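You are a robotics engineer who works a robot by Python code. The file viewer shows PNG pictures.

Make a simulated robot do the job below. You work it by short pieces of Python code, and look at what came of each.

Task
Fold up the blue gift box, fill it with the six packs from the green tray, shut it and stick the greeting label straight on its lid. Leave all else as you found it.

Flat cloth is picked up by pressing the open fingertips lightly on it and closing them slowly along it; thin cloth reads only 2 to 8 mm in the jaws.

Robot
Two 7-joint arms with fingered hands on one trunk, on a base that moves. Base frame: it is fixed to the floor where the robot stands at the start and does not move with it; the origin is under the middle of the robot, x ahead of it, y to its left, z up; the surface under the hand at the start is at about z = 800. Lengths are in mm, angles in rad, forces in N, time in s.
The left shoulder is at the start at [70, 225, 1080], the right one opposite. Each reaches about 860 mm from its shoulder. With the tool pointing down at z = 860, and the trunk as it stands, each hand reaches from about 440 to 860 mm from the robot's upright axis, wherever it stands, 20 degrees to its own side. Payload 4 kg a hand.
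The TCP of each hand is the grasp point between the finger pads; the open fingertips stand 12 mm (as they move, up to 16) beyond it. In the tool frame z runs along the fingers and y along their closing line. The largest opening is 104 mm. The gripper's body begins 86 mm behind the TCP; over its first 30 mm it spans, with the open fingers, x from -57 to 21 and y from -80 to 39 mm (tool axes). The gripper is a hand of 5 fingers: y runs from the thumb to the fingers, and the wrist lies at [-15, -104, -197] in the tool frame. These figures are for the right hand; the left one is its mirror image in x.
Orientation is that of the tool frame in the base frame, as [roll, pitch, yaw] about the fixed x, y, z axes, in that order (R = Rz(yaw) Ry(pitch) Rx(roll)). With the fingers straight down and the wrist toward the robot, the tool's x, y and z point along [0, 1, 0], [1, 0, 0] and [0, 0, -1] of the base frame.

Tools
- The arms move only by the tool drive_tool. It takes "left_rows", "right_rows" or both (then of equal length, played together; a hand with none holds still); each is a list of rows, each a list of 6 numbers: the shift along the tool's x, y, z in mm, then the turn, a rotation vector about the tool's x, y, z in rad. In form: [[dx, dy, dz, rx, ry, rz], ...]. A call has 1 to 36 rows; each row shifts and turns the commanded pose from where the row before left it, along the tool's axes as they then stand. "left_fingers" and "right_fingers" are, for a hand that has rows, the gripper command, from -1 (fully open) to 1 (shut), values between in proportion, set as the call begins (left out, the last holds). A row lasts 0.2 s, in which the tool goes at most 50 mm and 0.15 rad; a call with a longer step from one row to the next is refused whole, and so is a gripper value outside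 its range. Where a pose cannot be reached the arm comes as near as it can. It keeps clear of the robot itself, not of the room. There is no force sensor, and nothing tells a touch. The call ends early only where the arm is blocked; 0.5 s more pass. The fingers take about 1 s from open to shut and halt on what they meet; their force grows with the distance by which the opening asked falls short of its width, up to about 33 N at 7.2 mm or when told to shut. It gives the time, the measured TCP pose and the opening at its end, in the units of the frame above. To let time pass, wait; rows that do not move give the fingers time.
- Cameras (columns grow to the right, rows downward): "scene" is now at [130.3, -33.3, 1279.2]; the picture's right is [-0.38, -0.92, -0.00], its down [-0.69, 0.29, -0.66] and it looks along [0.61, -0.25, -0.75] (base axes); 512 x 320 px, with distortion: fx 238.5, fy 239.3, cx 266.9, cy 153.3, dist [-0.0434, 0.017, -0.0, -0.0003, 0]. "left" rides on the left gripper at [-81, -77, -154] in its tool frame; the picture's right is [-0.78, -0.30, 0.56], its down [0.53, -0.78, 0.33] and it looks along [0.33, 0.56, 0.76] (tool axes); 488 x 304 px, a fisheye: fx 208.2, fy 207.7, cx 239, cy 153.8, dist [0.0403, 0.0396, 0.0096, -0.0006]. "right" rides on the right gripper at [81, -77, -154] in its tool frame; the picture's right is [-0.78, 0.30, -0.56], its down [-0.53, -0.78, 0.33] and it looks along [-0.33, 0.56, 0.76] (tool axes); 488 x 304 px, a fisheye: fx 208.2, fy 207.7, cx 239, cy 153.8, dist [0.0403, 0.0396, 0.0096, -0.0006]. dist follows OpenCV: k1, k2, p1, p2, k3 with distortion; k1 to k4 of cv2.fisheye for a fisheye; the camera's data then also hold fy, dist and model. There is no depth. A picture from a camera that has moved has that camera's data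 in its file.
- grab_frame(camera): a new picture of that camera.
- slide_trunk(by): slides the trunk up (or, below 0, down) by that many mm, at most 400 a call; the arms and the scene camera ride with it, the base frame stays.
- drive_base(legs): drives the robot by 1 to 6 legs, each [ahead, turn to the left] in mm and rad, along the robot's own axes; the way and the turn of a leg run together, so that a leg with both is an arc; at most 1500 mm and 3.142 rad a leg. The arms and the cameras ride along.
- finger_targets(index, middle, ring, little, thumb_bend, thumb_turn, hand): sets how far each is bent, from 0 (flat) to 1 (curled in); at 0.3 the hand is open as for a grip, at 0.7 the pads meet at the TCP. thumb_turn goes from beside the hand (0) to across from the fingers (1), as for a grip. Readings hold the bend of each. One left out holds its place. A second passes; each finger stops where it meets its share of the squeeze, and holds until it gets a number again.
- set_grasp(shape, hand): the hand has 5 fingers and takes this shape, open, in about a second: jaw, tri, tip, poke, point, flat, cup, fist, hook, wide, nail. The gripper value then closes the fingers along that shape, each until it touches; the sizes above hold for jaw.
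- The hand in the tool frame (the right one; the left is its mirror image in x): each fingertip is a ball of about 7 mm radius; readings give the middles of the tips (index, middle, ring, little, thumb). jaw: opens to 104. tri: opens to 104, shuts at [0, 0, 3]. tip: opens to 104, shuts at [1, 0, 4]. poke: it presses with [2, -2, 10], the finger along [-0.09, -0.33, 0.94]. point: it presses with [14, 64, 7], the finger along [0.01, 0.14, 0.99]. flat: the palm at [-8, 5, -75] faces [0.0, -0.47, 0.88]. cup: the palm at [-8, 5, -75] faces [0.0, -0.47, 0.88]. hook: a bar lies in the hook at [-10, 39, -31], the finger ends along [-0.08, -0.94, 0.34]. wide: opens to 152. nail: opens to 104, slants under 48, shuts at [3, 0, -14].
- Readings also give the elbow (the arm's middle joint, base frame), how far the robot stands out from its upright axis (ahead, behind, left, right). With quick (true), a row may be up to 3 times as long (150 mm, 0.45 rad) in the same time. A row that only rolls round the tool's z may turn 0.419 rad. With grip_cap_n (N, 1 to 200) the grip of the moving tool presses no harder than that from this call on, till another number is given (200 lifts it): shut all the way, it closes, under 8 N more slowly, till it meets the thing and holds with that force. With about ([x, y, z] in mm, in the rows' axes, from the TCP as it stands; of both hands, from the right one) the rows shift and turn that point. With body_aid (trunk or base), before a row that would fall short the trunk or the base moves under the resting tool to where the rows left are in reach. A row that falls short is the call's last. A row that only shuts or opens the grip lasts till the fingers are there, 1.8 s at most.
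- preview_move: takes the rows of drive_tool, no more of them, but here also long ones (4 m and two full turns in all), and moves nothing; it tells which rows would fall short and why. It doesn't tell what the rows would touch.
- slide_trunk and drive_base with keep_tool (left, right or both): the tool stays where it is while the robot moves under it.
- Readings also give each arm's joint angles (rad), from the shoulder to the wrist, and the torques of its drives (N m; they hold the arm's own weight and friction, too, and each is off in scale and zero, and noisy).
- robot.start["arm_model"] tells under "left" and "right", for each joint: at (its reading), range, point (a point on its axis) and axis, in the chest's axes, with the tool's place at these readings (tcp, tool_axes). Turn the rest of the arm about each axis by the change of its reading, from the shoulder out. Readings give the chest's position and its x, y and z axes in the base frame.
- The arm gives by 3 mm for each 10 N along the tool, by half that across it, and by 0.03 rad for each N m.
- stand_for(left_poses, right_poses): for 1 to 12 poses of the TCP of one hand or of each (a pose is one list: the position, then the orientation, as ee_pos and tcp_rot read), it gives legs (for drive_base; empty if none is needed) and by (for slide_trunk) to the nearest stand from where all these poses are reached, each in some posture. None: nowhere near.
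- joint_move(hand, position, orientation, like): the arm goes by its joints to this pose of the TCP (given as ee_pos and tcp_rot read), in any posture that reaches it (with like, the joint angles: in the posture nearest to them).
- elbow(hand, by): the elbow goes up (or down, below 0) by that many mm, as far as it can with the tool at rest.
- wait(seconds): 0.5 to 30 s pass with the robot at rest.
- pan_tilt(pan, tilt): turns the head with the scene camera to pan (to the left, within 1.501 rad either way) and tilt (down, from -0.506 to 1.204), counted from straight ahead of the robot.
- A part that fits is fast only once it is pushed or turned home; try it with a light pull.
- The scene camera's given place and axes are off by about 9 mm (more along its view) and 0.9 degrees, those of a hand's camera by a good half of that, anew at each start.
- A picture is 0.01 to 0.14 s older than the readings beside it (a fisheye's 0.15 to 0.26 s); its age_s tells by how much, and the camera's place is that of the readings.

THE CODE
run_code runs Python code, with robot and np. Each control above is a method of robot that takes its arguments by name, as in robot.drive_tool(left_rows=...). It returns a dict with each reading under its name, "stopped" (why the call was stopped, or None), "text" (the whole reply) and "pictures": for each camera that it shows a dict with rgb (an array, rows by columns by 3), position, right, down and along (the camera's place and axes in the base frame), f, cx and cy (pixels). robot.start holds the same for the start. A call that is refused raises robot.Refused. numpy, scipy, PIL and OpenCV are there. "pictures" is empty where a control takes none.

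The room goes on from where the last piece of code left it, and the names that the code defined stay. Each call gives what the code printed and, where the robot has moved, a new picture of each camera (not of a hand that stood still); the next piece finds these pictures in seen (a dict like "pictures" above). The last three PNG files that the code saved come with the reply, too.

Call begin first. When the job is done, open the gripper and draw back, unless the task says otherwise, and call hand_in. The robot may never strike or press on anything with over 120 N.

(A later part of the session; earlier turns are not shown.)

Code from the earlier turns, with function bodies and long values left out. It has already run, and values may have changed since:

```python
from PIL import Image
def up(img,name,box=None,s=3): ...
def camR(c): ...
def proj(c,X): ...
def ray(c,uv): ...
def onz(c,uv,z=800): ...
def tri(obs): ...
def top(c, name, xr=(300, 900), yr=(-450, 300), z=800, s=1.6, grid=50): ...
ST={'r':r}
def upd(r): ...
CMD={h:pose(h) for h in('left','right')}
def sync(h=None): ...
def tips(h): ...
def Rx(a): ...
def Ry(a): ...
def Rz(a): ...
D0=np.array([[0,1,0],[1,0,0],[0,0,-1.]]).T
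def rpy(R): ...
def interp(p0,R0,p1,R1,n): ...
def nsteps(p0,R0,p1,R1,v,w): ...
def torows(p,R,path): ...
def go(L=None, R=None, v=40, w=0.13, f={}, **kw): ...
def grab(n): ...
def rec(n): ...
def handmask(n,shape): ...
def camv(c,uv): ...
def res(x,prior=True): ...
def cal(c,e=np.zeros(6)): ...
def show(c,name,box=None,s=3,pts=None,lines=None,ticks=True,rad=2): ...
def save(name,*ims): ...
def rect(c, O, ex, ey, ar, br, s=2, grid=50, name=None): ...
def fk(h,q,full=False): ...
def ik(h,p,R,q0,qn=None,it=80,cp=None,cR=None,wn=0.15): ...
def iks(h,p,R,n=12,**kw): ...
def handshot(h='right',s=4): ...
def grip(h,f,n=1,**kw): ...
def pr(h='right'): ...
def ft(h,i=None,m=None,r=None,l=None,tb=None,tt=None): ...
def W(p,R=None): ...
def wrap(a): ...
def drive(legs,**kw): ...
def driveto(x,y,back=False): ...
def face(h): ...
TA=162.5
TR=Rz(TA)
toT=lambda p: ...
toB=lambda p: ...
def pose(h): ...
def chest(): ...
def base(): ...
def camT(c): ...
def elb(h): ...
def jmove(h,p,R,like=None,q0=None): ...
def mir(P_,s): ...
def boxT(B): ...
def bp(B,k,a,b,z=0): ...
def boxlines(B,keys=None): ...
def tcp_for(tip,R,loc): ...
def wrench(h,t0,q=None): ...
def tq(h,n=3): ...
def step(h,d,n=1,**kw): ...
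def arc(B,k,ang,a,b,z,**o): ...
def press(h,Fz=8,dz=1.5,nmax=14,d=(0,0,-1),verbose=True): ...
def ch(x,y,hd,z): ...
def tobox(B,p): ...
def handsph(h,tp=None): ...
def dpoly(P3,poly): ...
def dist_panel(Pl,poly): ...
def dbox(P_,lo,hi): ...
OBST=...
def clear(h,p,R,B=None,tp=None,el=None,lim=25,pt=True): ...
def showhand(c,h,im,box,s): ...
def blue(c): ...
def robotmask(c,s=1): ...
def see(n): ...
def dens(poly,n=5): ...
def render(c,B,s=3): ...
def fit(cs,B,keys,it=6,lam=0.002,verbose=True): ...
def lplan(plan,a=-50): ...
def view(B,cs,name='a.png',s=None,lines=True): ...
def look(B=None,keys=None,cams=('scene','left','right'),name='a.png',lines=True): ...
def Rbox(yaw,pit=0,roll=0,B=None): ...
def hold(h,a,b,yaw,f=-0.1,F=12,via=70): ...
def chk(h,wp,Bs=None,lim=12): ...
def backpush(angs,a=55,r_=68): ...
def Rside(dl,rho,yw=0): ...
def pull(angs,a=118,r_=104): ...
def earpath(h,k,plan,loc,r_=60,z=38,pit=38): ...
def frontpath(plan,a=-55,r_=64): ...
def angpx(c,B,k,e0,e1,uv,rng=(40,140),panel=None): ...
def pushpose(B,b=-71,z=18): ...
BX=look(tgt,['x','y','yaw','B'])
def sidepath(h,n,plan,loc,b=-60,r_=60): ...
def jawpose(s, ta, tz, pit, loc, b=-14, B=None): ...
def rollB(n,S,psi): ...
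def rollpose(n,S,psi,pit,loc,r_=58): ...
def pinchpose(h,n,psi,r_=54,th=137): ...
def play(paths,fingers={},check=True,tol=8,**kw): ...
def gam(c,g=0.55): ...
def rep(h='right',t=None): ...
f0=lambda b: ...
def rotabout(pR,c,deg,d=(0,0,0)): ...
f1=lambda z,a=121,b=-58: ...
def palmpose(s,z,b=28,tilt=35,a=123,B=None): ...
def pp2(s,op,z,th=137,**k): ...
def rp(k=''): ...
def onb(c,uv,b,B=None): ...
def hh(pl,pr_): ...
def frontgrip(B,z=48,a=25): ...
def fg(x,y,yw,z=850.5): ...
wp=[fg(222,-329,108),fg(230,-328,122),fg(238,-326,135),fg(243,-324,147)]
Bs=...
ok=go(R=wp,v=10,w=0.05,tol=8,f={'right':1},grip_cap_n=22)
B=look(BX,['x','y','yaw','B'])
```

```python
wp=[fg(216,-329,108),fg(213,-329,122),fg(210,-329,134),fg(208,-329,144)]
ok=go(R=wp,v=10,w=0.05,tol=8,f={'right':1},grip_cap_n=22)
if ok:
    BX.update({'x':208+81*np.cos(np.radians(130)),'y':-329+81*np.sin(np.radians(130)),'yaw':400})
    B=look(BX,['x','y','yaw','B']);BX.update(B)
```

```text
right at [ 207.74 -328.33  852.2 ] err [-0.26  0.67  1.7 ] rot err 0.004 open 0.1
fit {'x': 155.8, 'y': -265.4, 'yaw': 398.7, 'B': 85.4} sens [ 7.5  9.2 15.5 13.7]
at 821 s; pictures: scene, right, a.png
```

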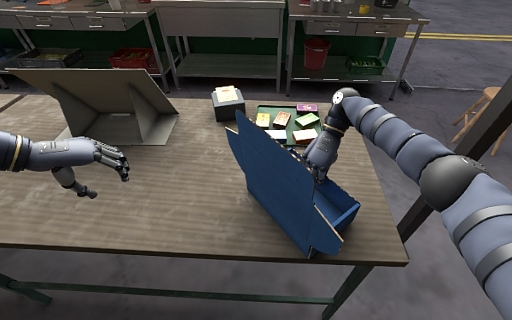

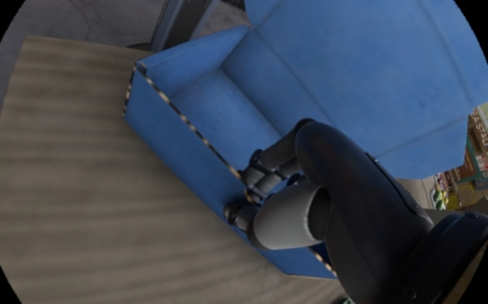

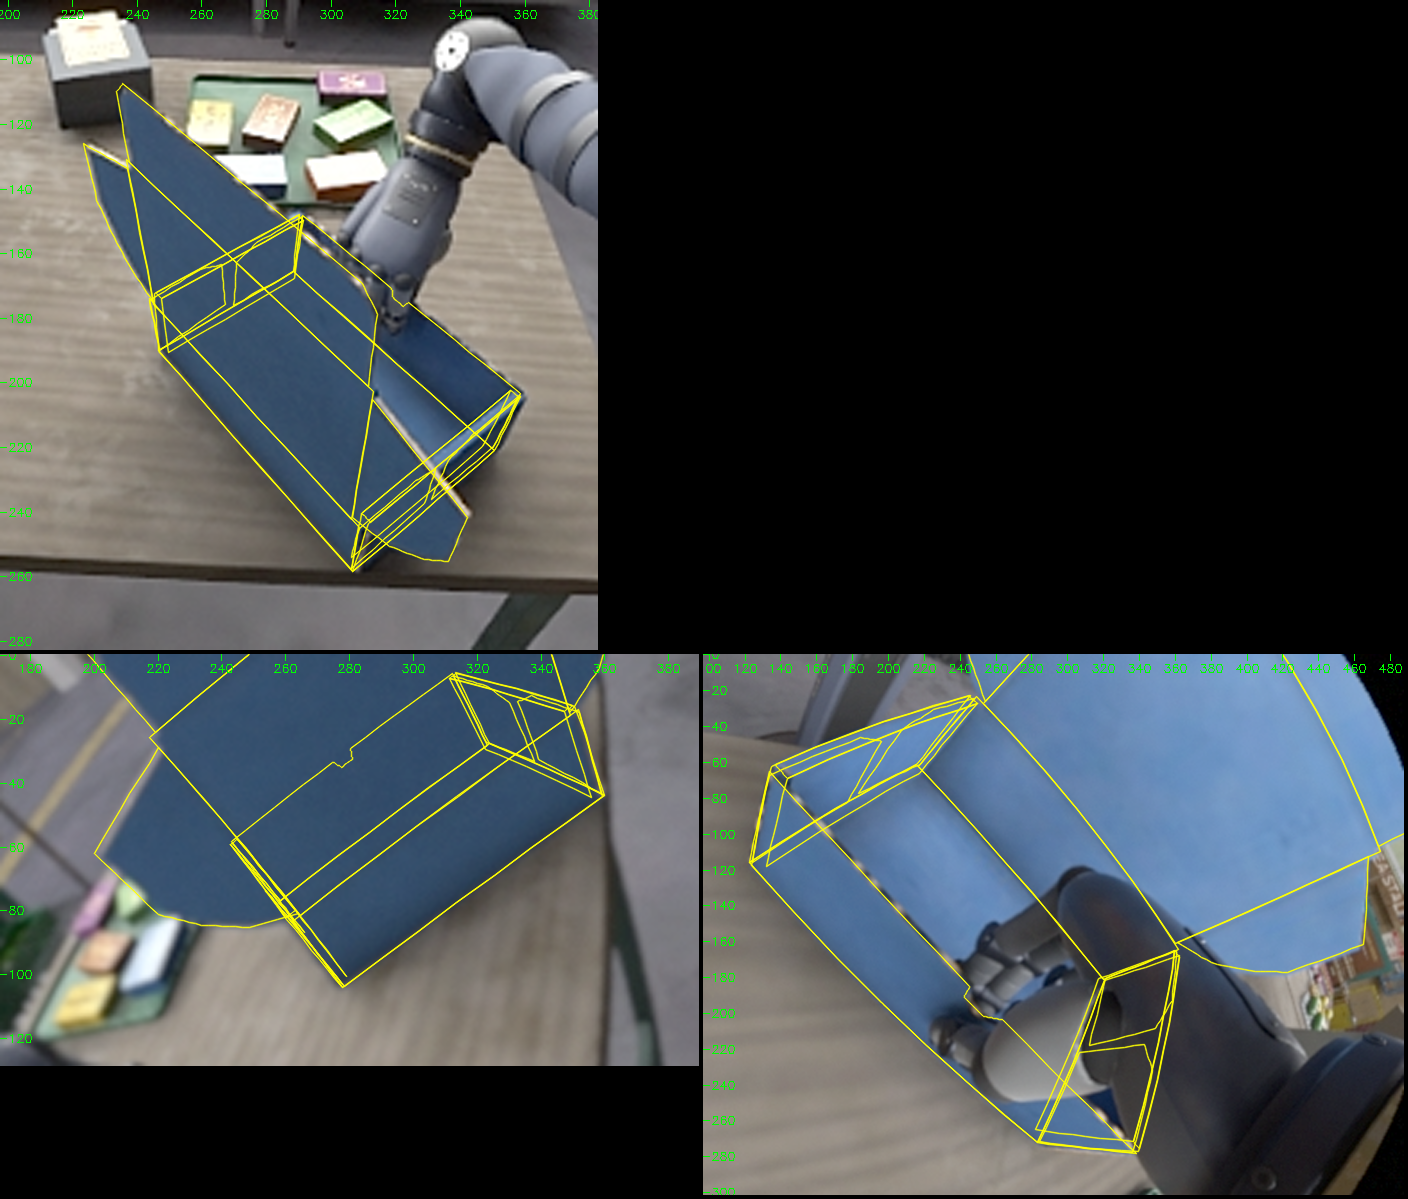

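```python
drive([(75,0)]);print(pose('right')[0])
BX['x']+=75
B=look(BX,['x','y','yaw','B']);BX.update(B)
grip('right',0.2,5);sync('right')
p,R=CMD['right'];wp=[(p+[0,0,75],R),(np.array([270,-400,960.]),Rz(120)@D0),(np.array([200,-520,1000.]),Rz(70)@D0)]
chk('right',wp,[BX]*3,lim=30)
go(R=wp,v=25)
B=look(BX,['x','y','yaw','B']);BX.update(B)
```

```text
(array([-298.94, -190.2 ,    0.  ]), 0.048126478614562984) []
[ 280.41 -329.32  851.9 ]
fit {'x': 225.1, 'y': -270.7, 'yaw': 402.2, 'B': 85.2} sens [ 8.   8.8 15.5 14.2]
0 [ 1.41  0.32 -1.35  0.79  1.93 -1.86 -1.97] 0 []
1 [ 1.42  0.64 -1.33  1.09  2.04 -1.69 -1.6 ] 0 []
2 [ 1.38  1.28 -1.27  1.68  2.01 -1.26 -0.87] 0 []
right at [ 197.  -519.4 1000.5] err [-3.   0.6  0.5] rot err 0.005 open 41.6
fit {'x': 229.2, 'y': -271.0, 'yaw': 402.1, 'B': 85.6} sens [ 6.1  5.8 11.8 13.5]
at 828 s; pictures: scene, right, left, a.png
```

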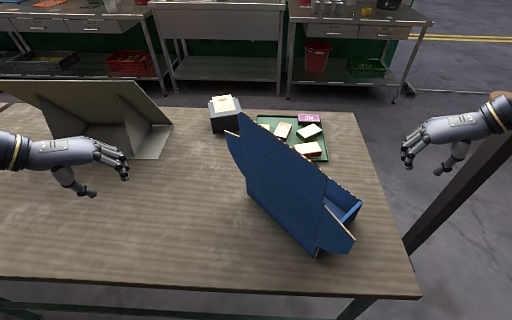

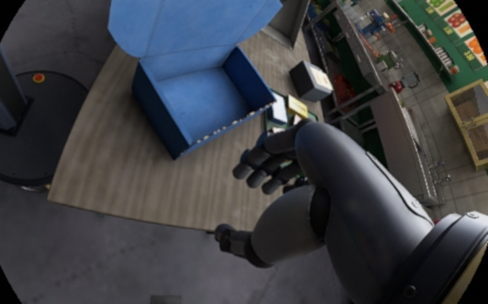

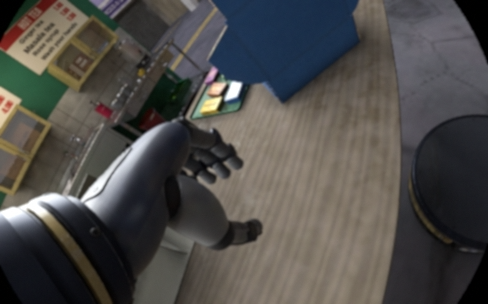

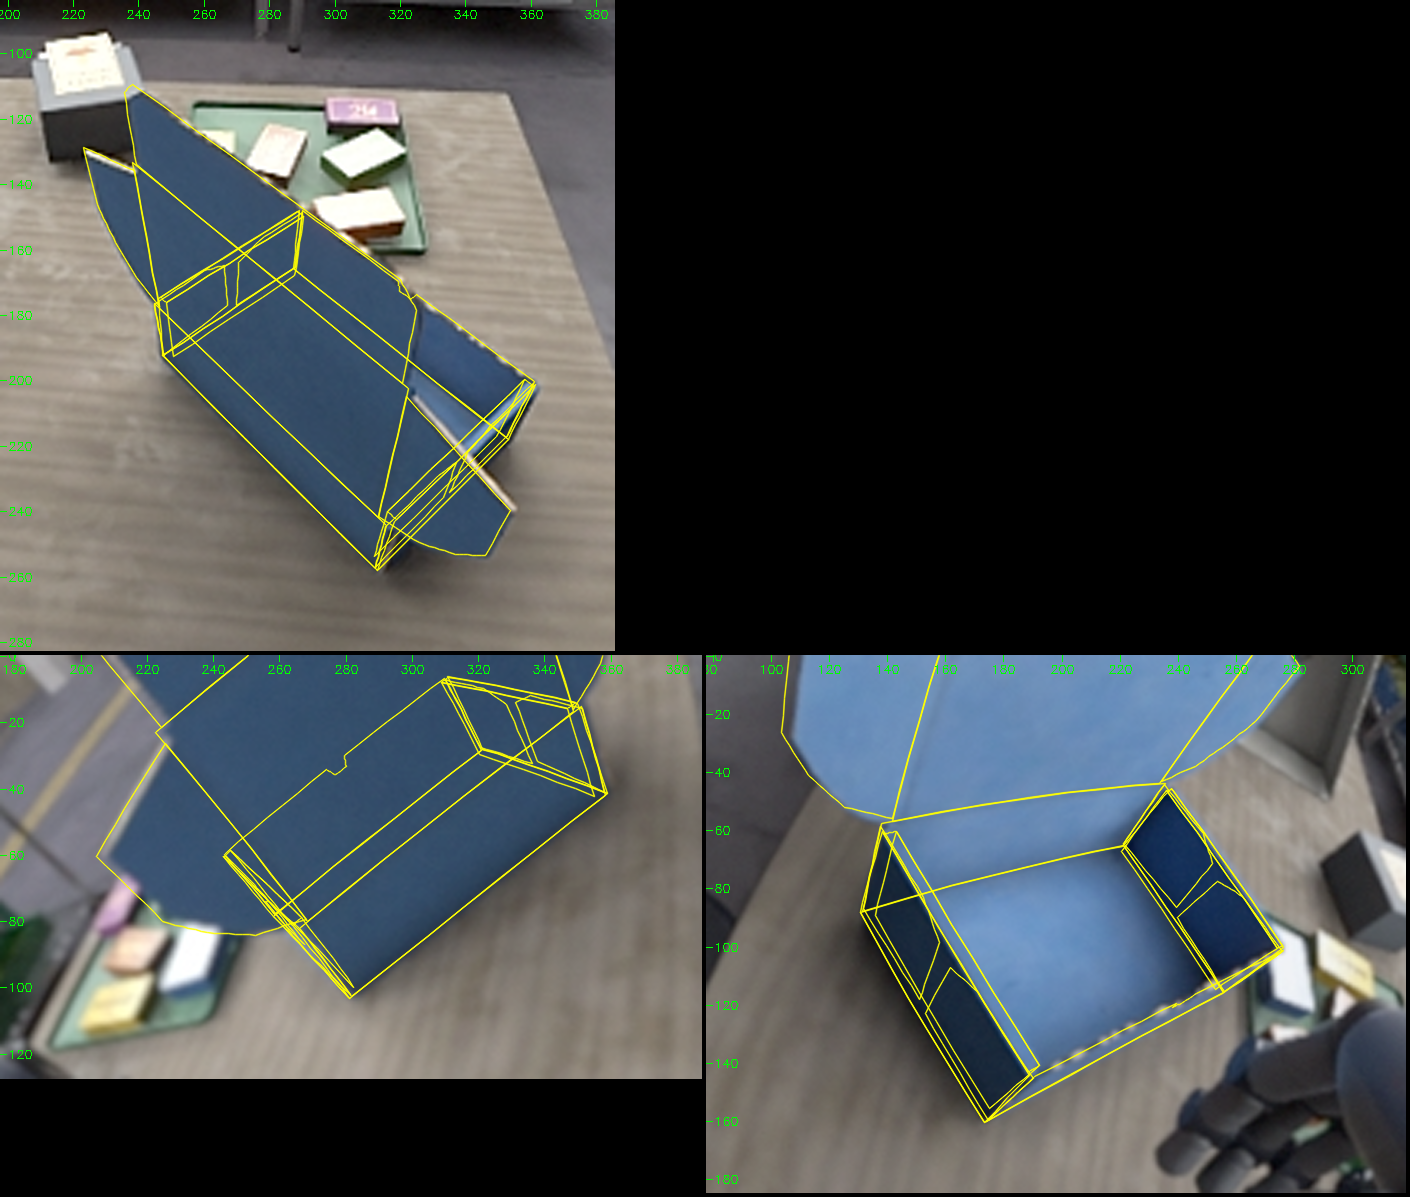

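```python
drive([(-450,0)]);print(toB(base()[0]))
```

```text
(array([-758.92, -189.9 ,    0.  ]), 0.10542225812764627) []
[1775.9 -358.1    0. ]
at 831 s; pictures: scene, right, left
```

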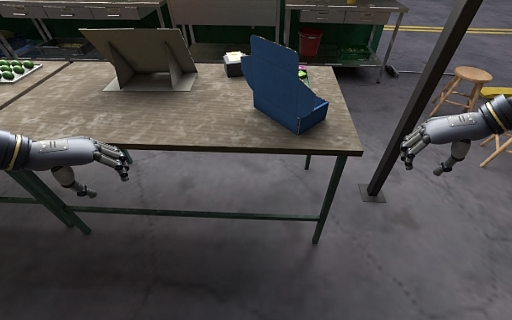

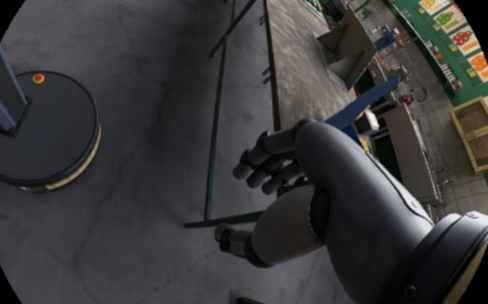

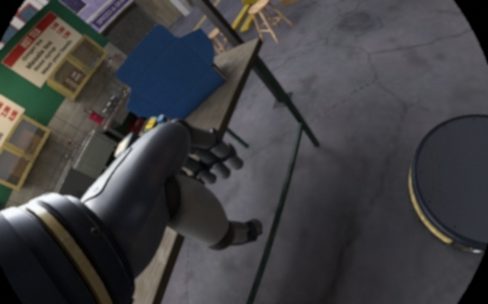

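```python
upd(robot.slide_trunk(by=float(1340-chest()[0][2])));sync()
go(L=[W((580,230,1200),Rz(-20)@Ry(-25)@D0),W((620,170,1230),Rx(-30)@Ry(-45)@D0)],R=[W((580,-230,1200),Rz(20)@Ry(-25)@D0),W((620,-170,1230),Rx(30)@Ry(-45)@D0)],v=40)
for h in('left','right'): upd(robot.elbow(hand=h,by=-200));print(ST['r'][h+'_joint angles'],elb(h))
sync();print(ST['r']['stands out'],chest()[0])
upd(robot.pan_tilt(pan=-1.3,tilt=0.5));c=see('scene');show(c,'s.png',s=2.5)
```

```text
left at [-138.98  -20.12 1233.  ] err [ 0.16 -1.39  3.  ] rot err 0.003 open 50.3
right at [-139.55 -359.19 1231.3 ] err [-1.04 -0.46  1.3 ] rot err 0.003 open 41.4
[0.38, 0.108, -0.099, 2.15, 0.031, -1.07, 0.649] [-547.01   68.16 1046.1 ]
[0.394, 0.209, -0.168, 2.145, 0.03, -1.063, 0.77] [-543.99 -481.15 1048.7 ]
[656.0, 270.0, 313.0, 350.0] [-758.26 -188.33 1341.4 ]
at 842 s; pictures: scene, right, left, s.png
```

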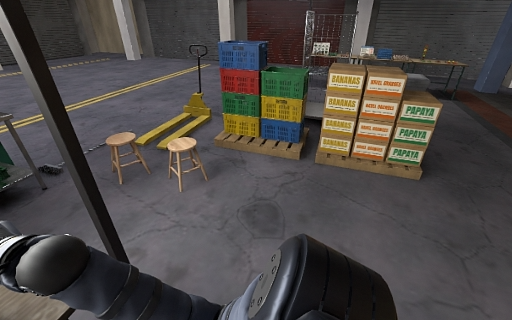

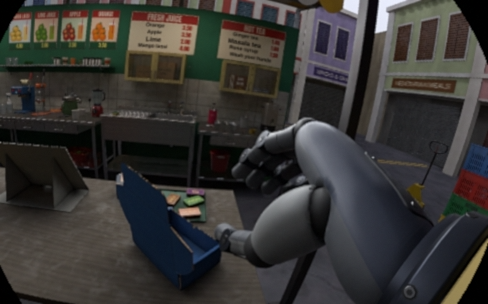

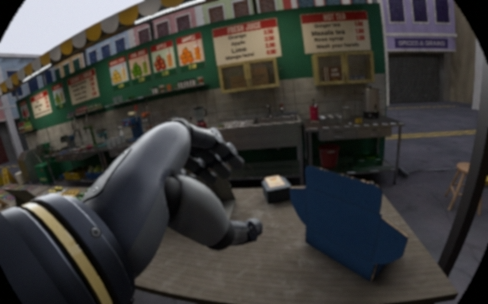

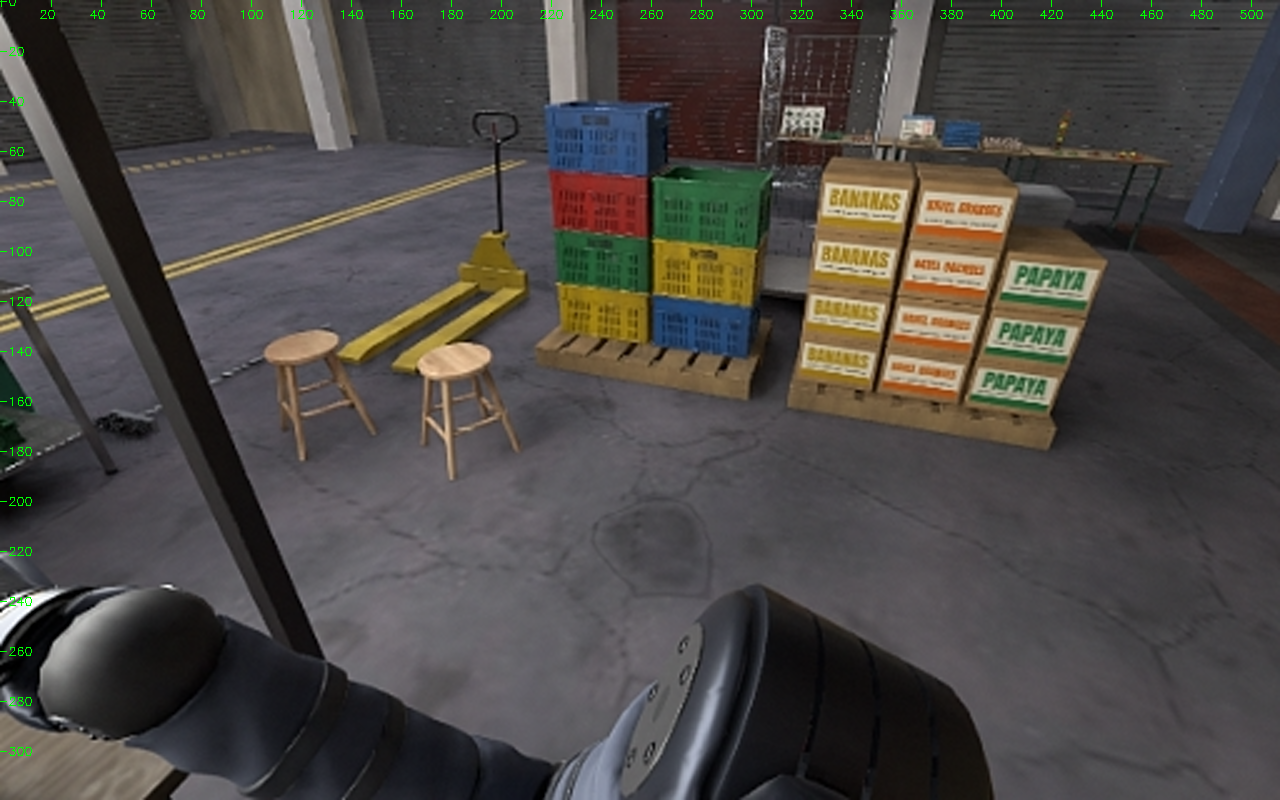

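```python
upd(robot.elbow(hand='right',by=-40));sync();print(ST['r']['stands out'])
upd(robot.pan_tilt(pan=0,tilt=0.55))
g=toT([1850,1235,0]);driveto(g[0],g[1]);face(180-TA);print(toB(base()[0]),ST['r']['robot x, y, heading'])
c=see('scene');show(c,'s.png',s=2.5,pts=[toT([850,715,0]),toT([900,1740,0]),toT([20,1297,0]),toT([850,1265,0])],rad=6)
```

```text
[656.0, 270.0, 313.0, 310.0]
(array([-753.57, -187.9 ,    0.  ]), -75.06664046303638) []
(array([ -317.3 , -1743.19,     0.  ]), -73.40506285715699) []
(array([ -317.09, -1746.17,     0.  ]), 18.679872139670067) []
[1822.5 1259.     0. ] [1822.5, 1259.0, -3.121]
at 860 s; pictures: scene, right, left, s.png
```

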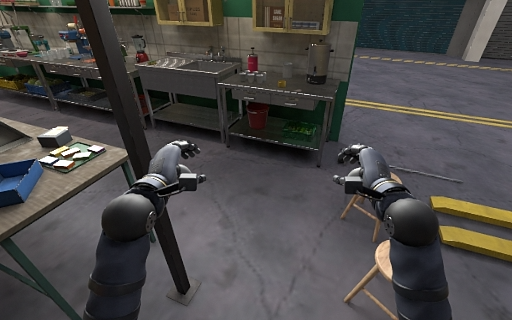

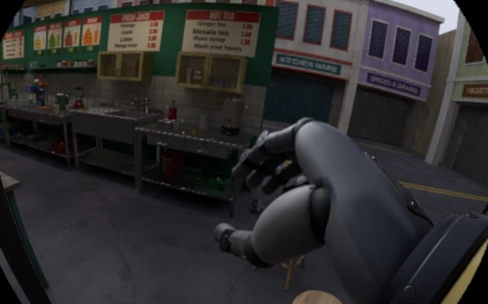

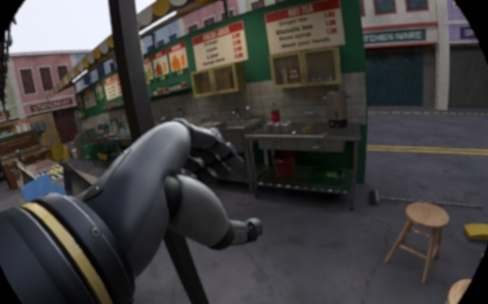

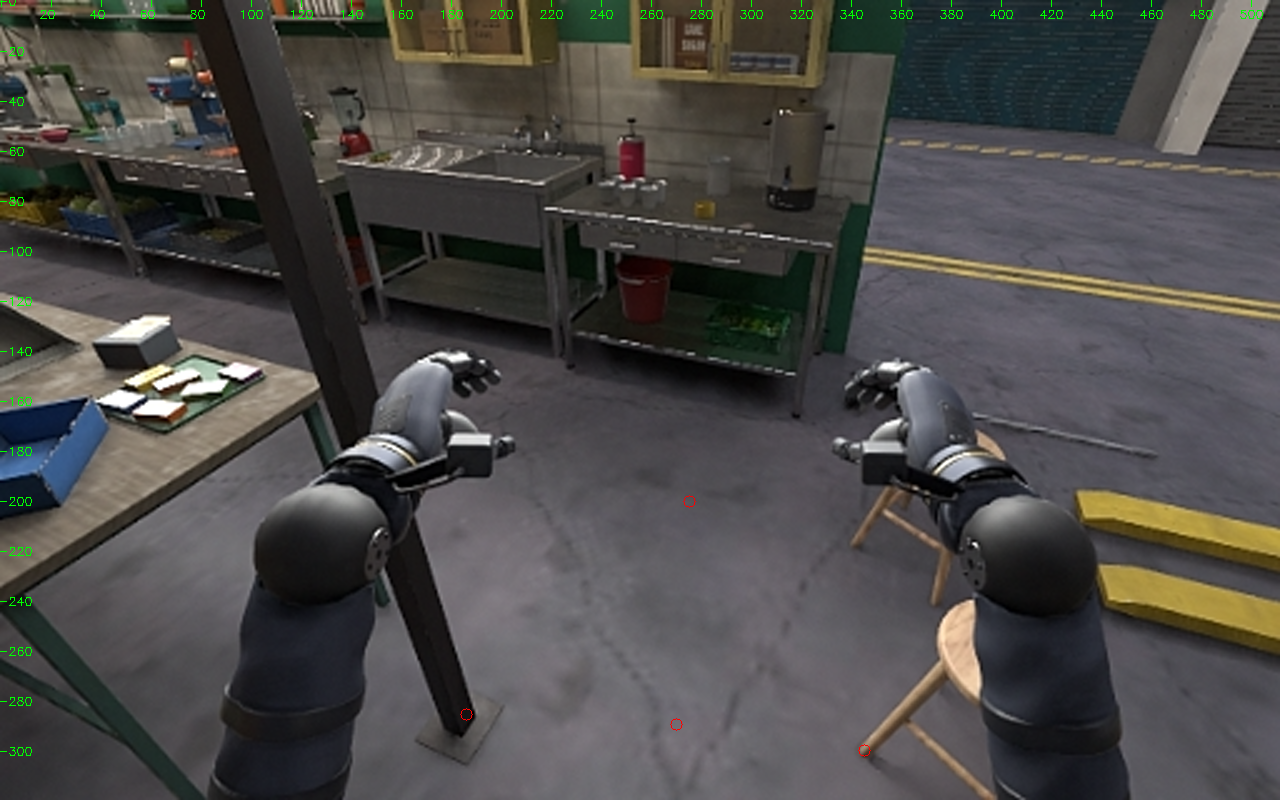

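```python
for uv in [(318.5,166),(228,146),(223,142),(153,127),(341,218),(373,242)]:
    print(uv,toB(onz(c,uv,0)).round())
```

```text
(318.5, 166) [[-551. 1784.    0.]]
(228, 146) [[-935.  688.    0.]]
(223, 142) [[-1034.   605.     0.]]
(153, 127) [[-1420.  -509.     0.]]
(341, 218) [[ 218. 1865.    0.]]
(373, 242) [[ 458. 2063.    0.]]
at 860 s; pictures: none, as the robot has not moved
```

```python
g=toT([200,1285,0]);ok=driveto(g[0],g[1]);print(toB(base()[0]))
if ok: ok=driveto(1170,-250);print(toB(base()[0]))
if ok: face(180)
upd(robot.pan_tilt(pan=0,tilt=0.75));look(BX,None,cams=('scene',))
```

```text
(array([ -316.38, -1745.11,     0.  ]), 16.721198316921516) []
(array([ 1207.57, -1295.54,     0.  ]), 15.976353183251462) []
[ 232.9 1287.7    0. ]
(array([ 1210.39, -1304.5 ,     0.  ]), 93.27897706570326) []
(array([1147.75, -255.17,    0.  ]), 93.27897706570326) []
[-22.9 277.5   0. ]
(array([1151.54, -255.55,    0.  ]), 179.1080547763006) []
at 884 s; pictures: scene, right, left, a.png
```

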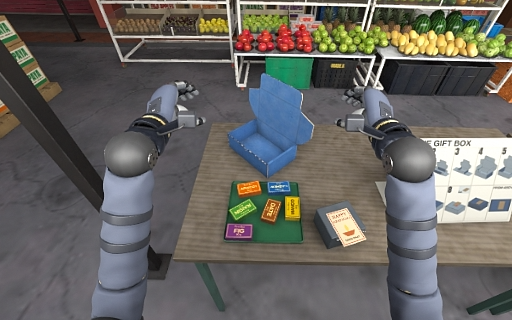

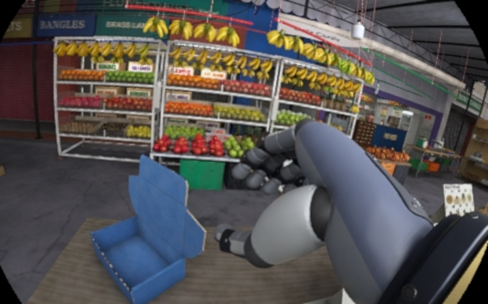

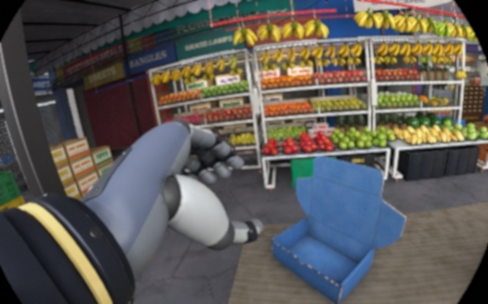

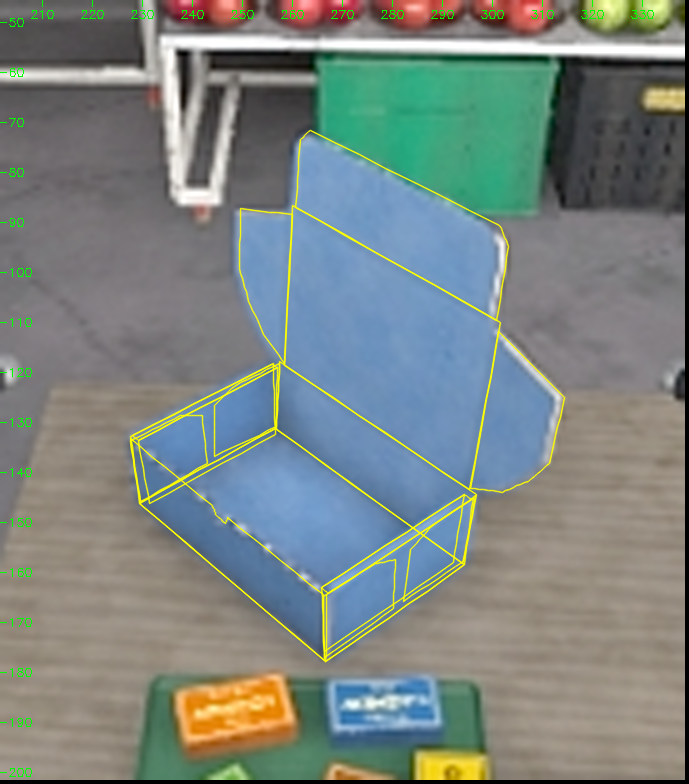

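```python
TO=toB([690,0,0]);TR=TR@Rz(180);TA=TA-180
BX.update({'x':690-BX['x'],'y':-BX['y'],'yaw':BX['yaw']-180})
OBST={k:((690-hi[0],-hi[1],lo[2]),(690-lo[0],-lo[1],hi[2])) for k,(lo,hi) in OBST.items()}
OBST['tray']=((42,128,800),(282,382,840));OBST['disp']=((-35,-60,800),(160,95,900));print(OBST,BX,base());sync()
upd(robot.pan_tilt(pan=0.1,tilt=1.2));c=see('scene');a=show(c,None,s=2,pts=[[60,452,0],[-200,250,0]],rad=6)
upd(robot.pan_tilt(pan=-0.9,tilt=0.65));c2=see('scene');b=show(c2,None,s=2);Image.fromarray(np.vstack([a,b])).save('a.png')
```

```text
{'table': ((0, -950, 770), (690, 505, 801)), 'card': ((90, -640, 800), (250, -185, 1070)), 'cardfoot': ((90, -640, 800), (290, -190, 860)), 'tray': ((42, 128, 800), (282, 382, 840)), 'disp': ((-35, -60, 800), (160, 95, 900))} {'x': 460.8, 'y': 271.0, 'yaw': 222.10000000000002, 'B': 85.6, 'L': 0, 'Bep': 88, 'Bem': 90, 'F': 88.5, 'Fem': 90, 'Fep': 90, 'Sp': 90, 'Rp': 90, 'Ip': 90, 'Sm': 90, 'Rm': 90.0, 'Im': 90.0} (array([-461.54,  255.55,    0.  ]), -0.8919452236994232)
at 887 s; pictures: scene, a.png
```

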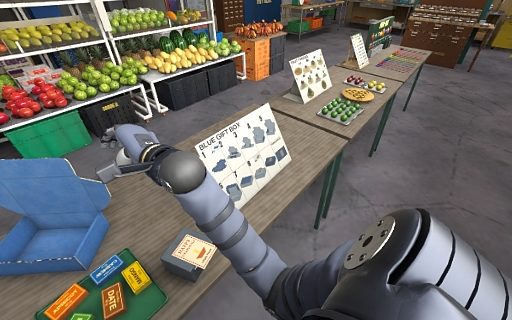

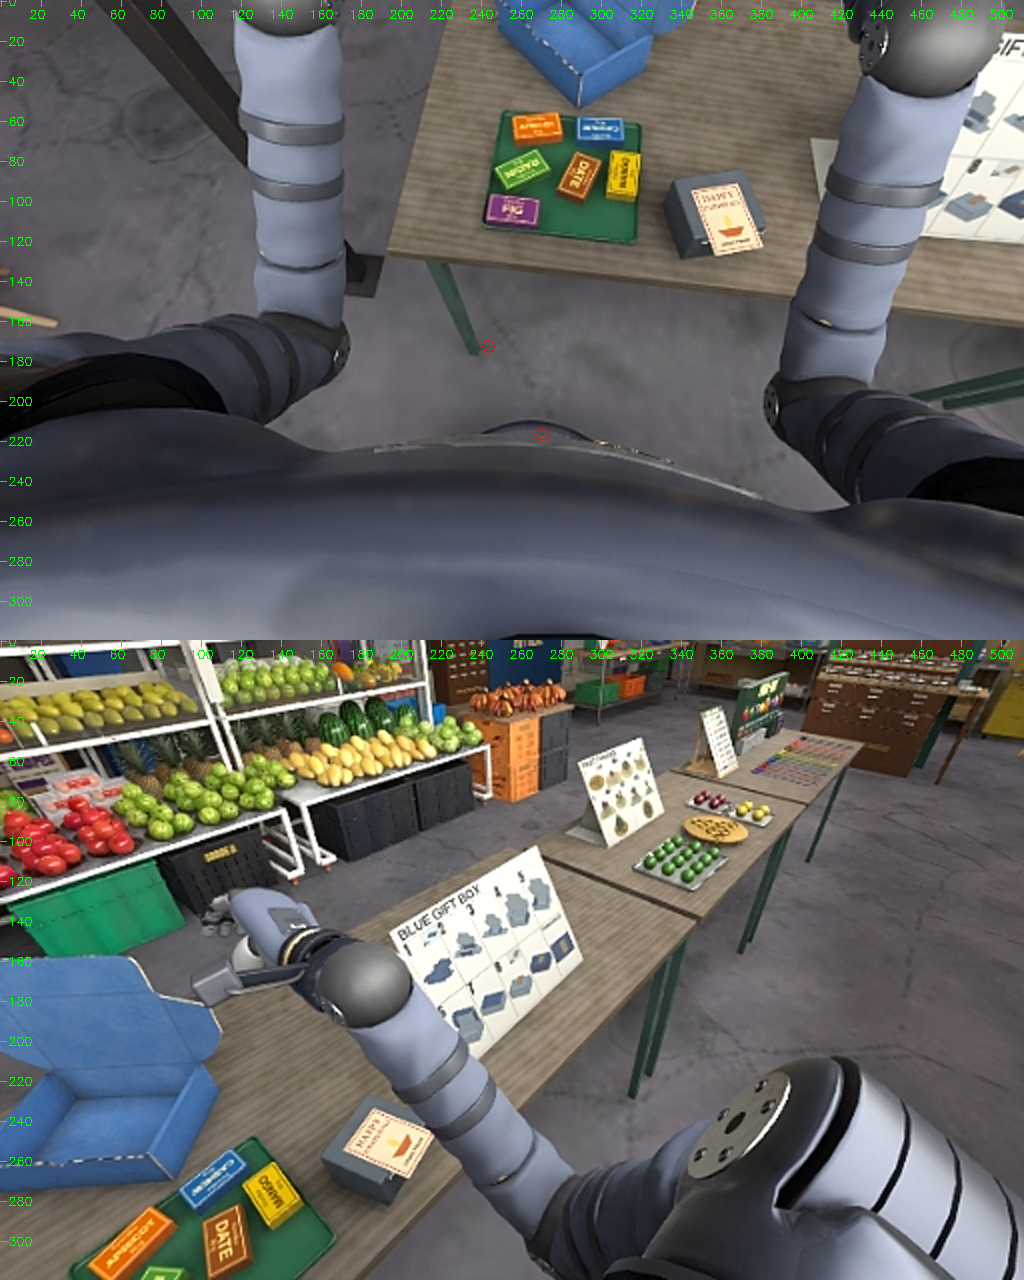

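```python
upd(robot.pan_tilt(pan=0,tilt=0.9))
go(L=[W((520,230,1180),Rz(-30)@Ry(-10)@D0)],R=[W((480,-220,1200),Rz(30)@Ry(-10)@D0)],v=40)
for h in('left','right'): print(ST['r'][h+'_joint angles'],elb(h))
upd(robot.slide_trunk(by=float(1190-chest()[0][2])));sync()
drive([(135,0)]);print(chest()[0],pose('left')[0],pose('right')[0],elb('left'),elb('right'))
B=look(BX,['x','y','yaw','B']);BX.update(B)
PK={'CASHEW':(250,203,-90),'APRICOT':(244,314,-77),'MANGO':(162,159,-2),'DATE':(149,234,-17),'RAISIN':(151,330,-55),'FIG':(73,336,-90)}
q=ST['r']['left_joint angles']
for k,(x,y,yw) in PK.items():
    print(k,*ik('left',np.array([x,y,825.]),Rz(yw)@D0,q),*ik('left',np.array([x,y,930.]),Rz(yw)@D0,q)[1::2])
print('front',*ik('left',*frontgrip(BX,46,0),q))
print('box',*ik('left',np.array([415,217,825.]),D0,q))
```

```text
left at [  60.54  479.3  1177.5 ] err [-1.44  1.87 -2.5 ] rot err 0.005 open 50.3
right at [  15.81   30.9  1201.1 ] err [0.83 2.79 1.1 ] rot err 0.004 open 41.4
[0.553, 0.74, -0.155, 2.135, 1.009, -1.529, 0.127] [-231.62  697.23 1143.  ]
[0.572, 0.721, -0.115, 2.271, 1.031, -1.658, 0.22] [-245.64 -189.1  1140.6 ]
(array([-319.49,  256.3 ,    0.  ]), -1.3503114598040895) []
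[-322.42  253.28 1191.  ] [ 195.91  475.95 1026.7 ] [ 150.58   29.46 1051.9 ] [-97.9  695.15 991.5 ] [-110.6  -189.73  992.1 ]
fit {'x': 462.4, 'y': 270.6, 'yaw': 222.8, 'B': 87.2} sens [ 3.4  4.7  9.2 10.7]
CASHEW [ 1.03  0.19 -1.13  1.1   1.44 -1.14 -0.88] 4.186034991288485e-13 [  36.77  517.93 1029.08] 0.5958679929899553 4.1633795774861726e-13 0.6554992641255429
APRICOT [ 0.89  0.49 -1.    1.4   1.35 -1.12 -0.69] 5.162715221894484e-13 [  -6.65  613.79 1011.83] 0.8855519193892758 2.356897529829315e-13 0.8109316362212251
MANGO [ 0.84  0.08 -1.32  1.66  0.21 -1.63  1.31] 1.7383203250758028e-13 [  1.08 479.27 974.32] 0.3808806118700001 2.508827642126714e-13 0.4713173165087501
DATE [ 0.72  0.36 -1.19  1.93  0.28 -1.47  1.  ] 3.230228185616953e-13 [-31.96 570.95 959.58] 0.5376507614111365 1.6051541110984552e-13 0.4632799669975638
RAISIN [ 0.63  0.69 -0.94  1.94  0.89 -1.09  0.03] 2.660232881177025e-13 [-79.98 671.95 983.85] 0.5685510936914215 4.1035610099387694e-13 0.44336432874018783
FIG [ 0.67  0.8  -1.03  2.01  1.32 -1.11 -0.61] 2.475189760252674e-13 [ -85.02  697.95 1007.18] 0.5075698268110895 4.033782626365241e-13 0.37958699517157823
front [ 1.12  0.18 -0.88  0.69  1.16 -1.   -0.55] 4.586074931864599e-13 [  53.13  515.1  1061.21] 0.5801485569499856
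box [ 1.2  -0.18 -1.2   0.44  0.57 -0.91  0.8 ] 6.411247786667526e-13 [  51.66  393.36 1080.78] 0.21882139766662898
at 896 s; pictures: scene, right, left, a.png
```

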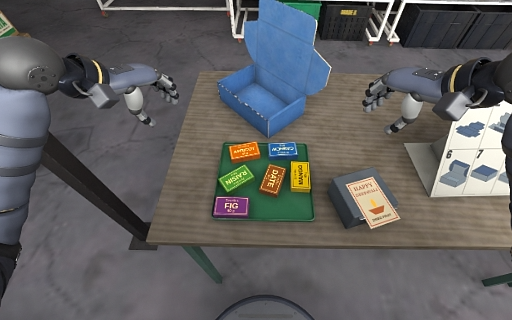

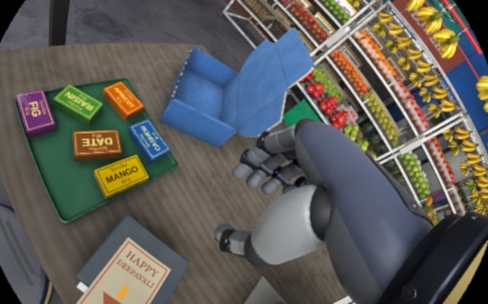

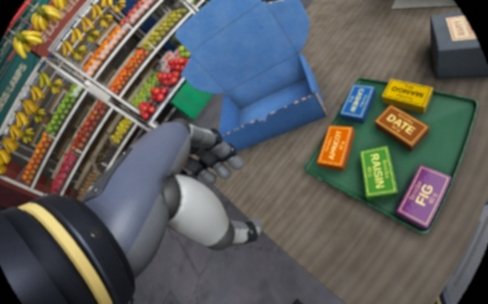

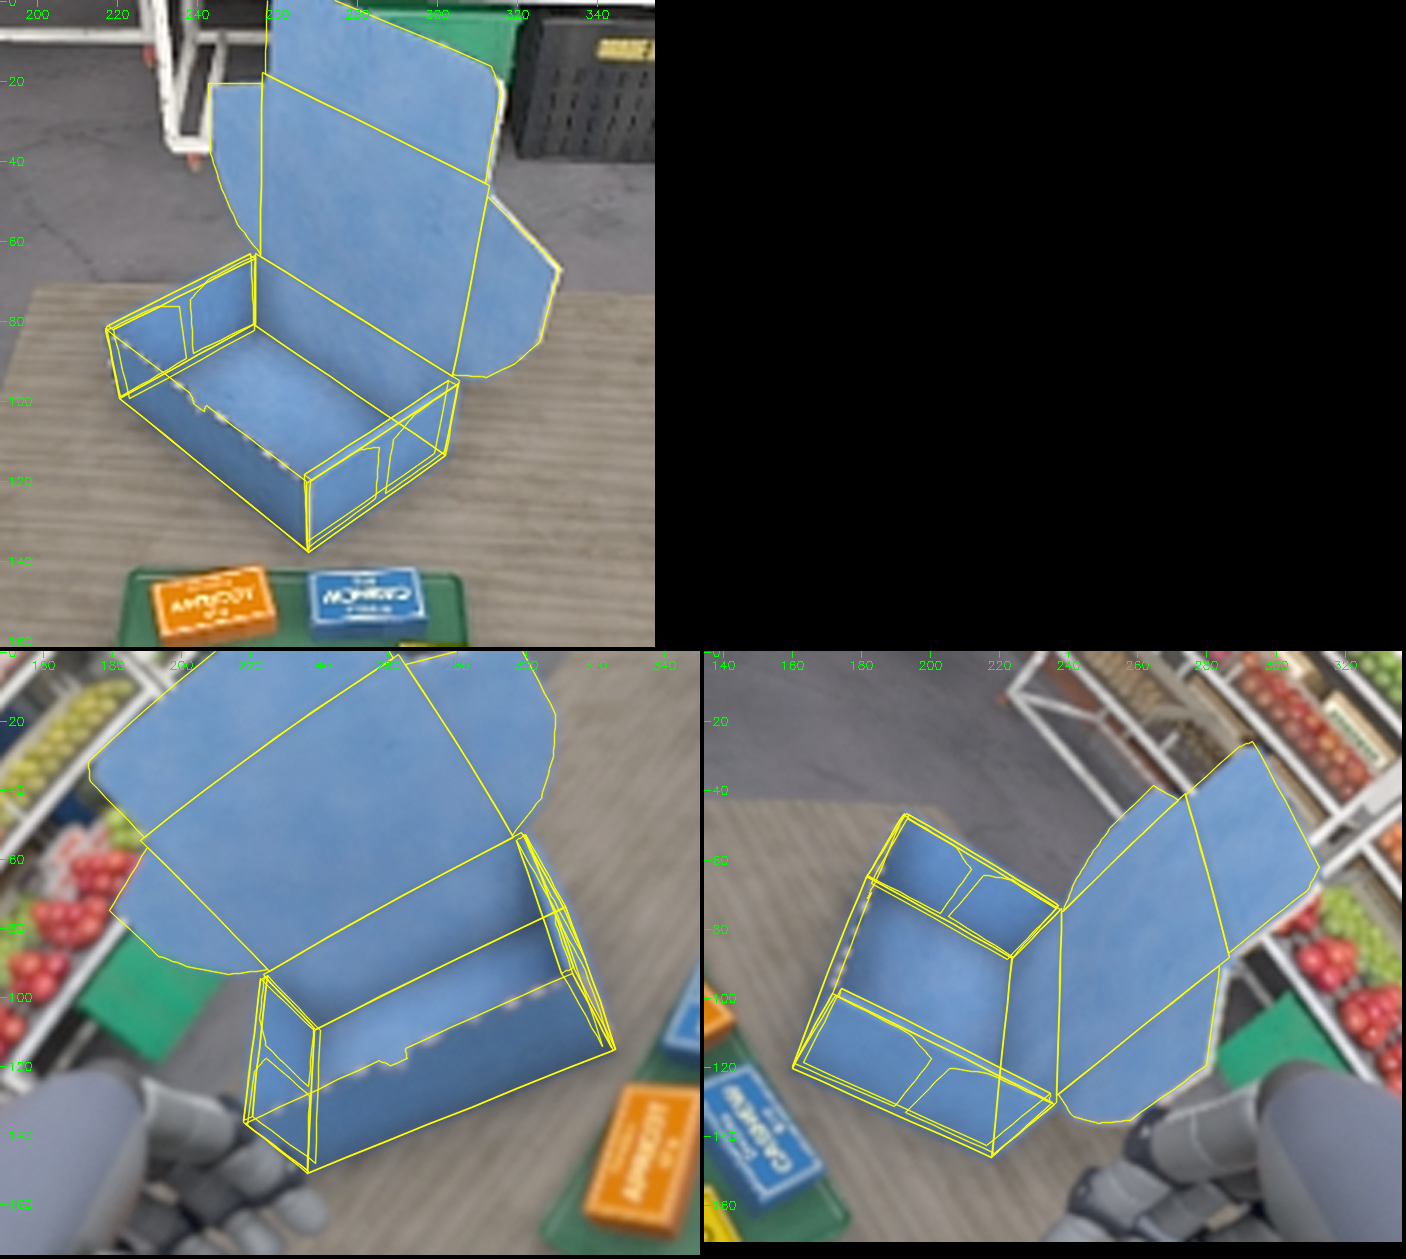

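```python
drive([(50,1.3)])
B=look(BX,['x','y','yaw','B']);BX.update(B)
go(L=[frontgrip(BX,135,a=-20),frontgrip(BX,105,a=0)],f={'left':0.1},v=30)
go(L=[frontgrip(BX,47,a=0)],v=20);grip('left',1,6,grip_cap_n=20);rep('left')
wp=[]
for x,y,yw,lag in[(458,271,-45,10),(445,270,-32,13),(432,268,-18,13),(420,266,-6,13),(415,265,0,11)]:
    b={**BX,'x':x,'y':y,'yaw':270+yw};p,R=frontgrip(b,47.5,a=0);wp.append((p,Rz(lag)@R))
ok=go(L=wp,v=10,w=0.05,tol=8)
BX.update(b);B=look(BX,['x','y','yaw','B']);BX.update(B)
```

```text
(array([-275.31,  252.51,    0.  ]), 0.25397036656221417) []
fit {'x': 463.1, 'y': 269.6, 'yaw': 222.8, 'B': 87.5} sens [ 3.9  5.4 10.  12.1]
left at [407.68 328.4  905.8 ] err [-0.38 -0.63 -3.2 ] rot err 0.004 open 46.5
left at [407.88 329.1  849.2 ] err [-0.18  0.06 -1.8 ] rot err 0.004 open 46.5
left cmd [408.07 329.03 851.  ] err [-0.25 -0.06 -1.6 ] open 0.1 [array([  2.3, -76.9,  42.3]), array([-11.8, -78.3,  41.1]), array([  0.2, -89.1,  44.1])] 
left at [334.32 263.12 849.6 ] err [ 0.32 -1.88 -1.9 ] rot err 0.006 open 0.1
fit {'x': 413.4, 'y': 286.9, 'yaw': 286.1, 'B': 87.2} sens [ 5.8  8.2 11.   5.5]
at 909 s; pictures: scene, right, left, a.png
```

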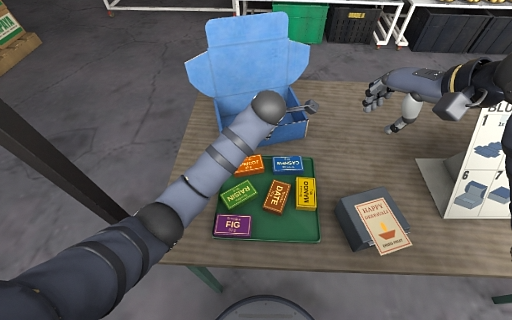

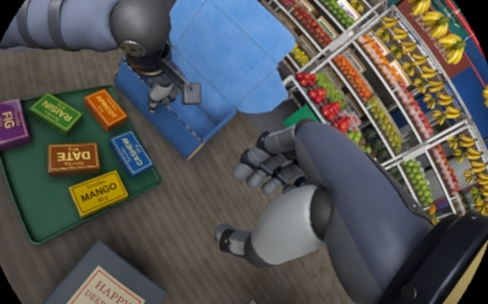

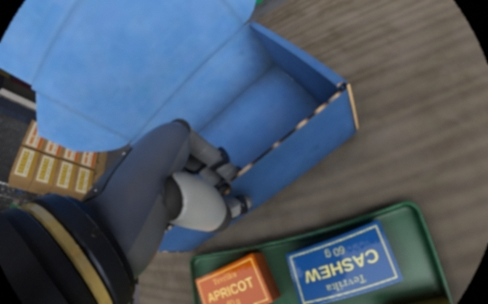

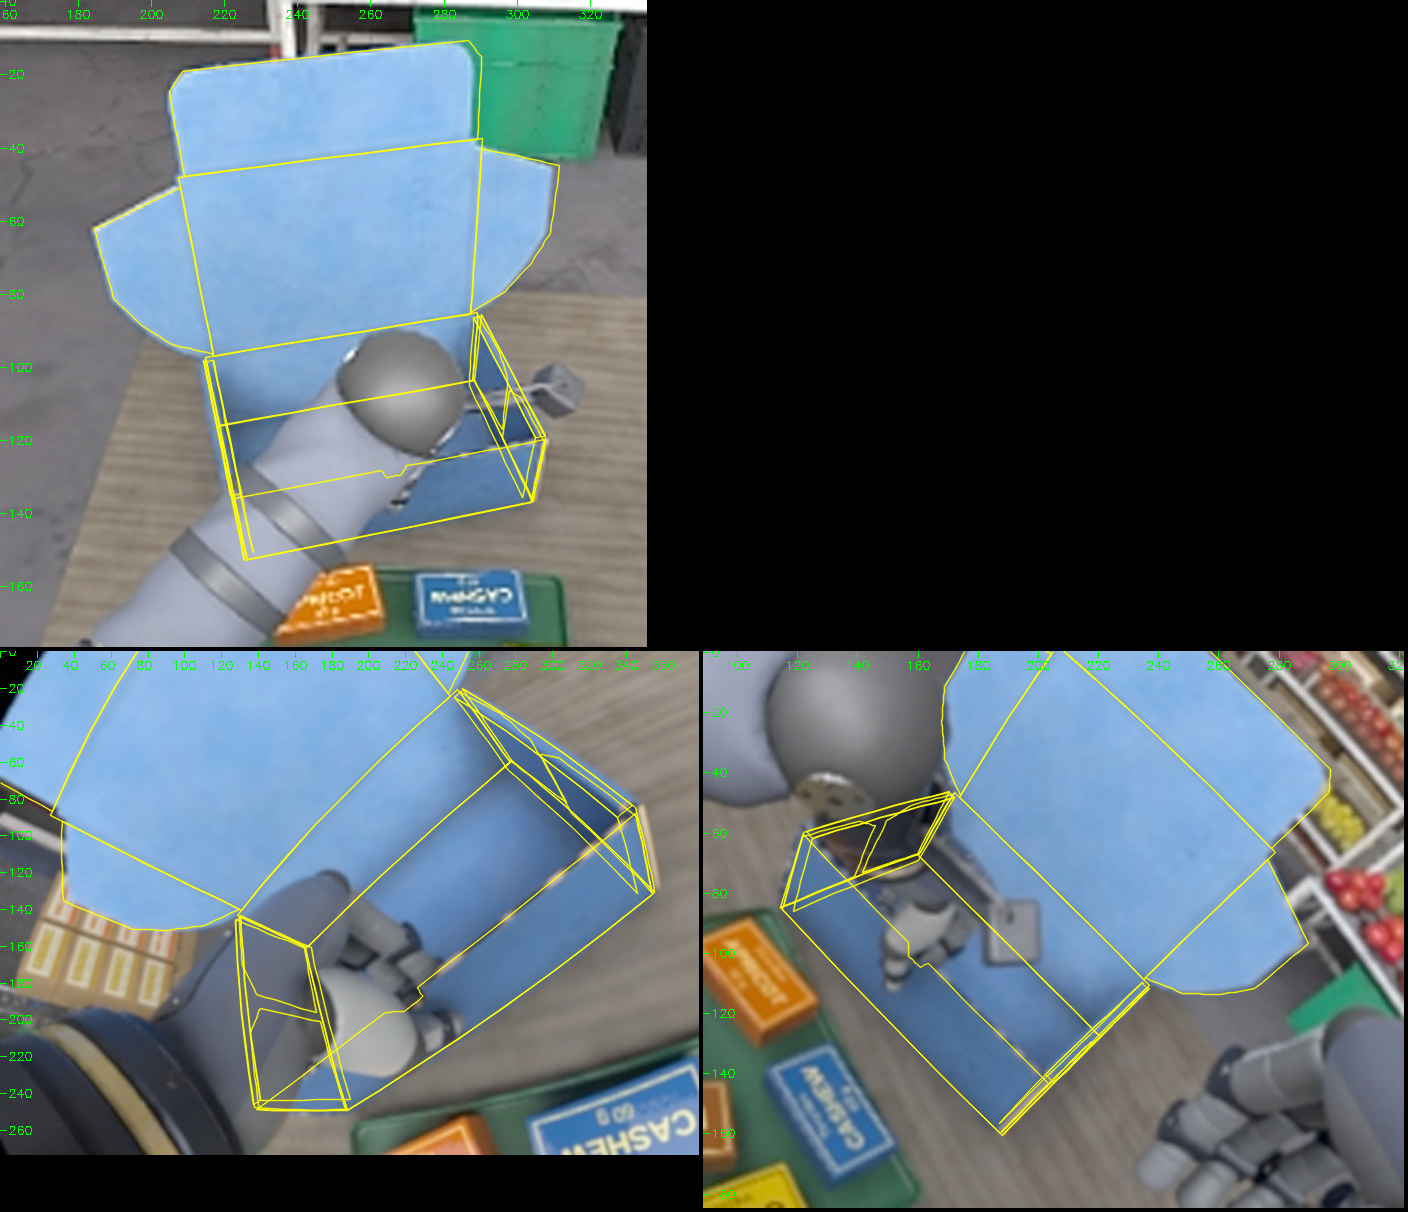

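```python
p,R=CMD['left']
go(L=[(np.array([334,262,851.5]),Rz(-6)@D0)],v=10,w=0.04)
BX.update({'x':414,'y':265,'yaw':271});B=look(BX,['x','y','yaw','B']);BX.update(B)
```

```text
left at [333.38 262.09 849.7 ] err [-0.62  0.09 -1.8 ] rot err 0.005 open 0.1
fit {'x': 416.3, 'y': 275.5, 'yaw': 278.8, 'B': 86.9} sens [ 7.3  7.7 15.3  9.4]
at 911 s; pictures: scene, left, a.png
```

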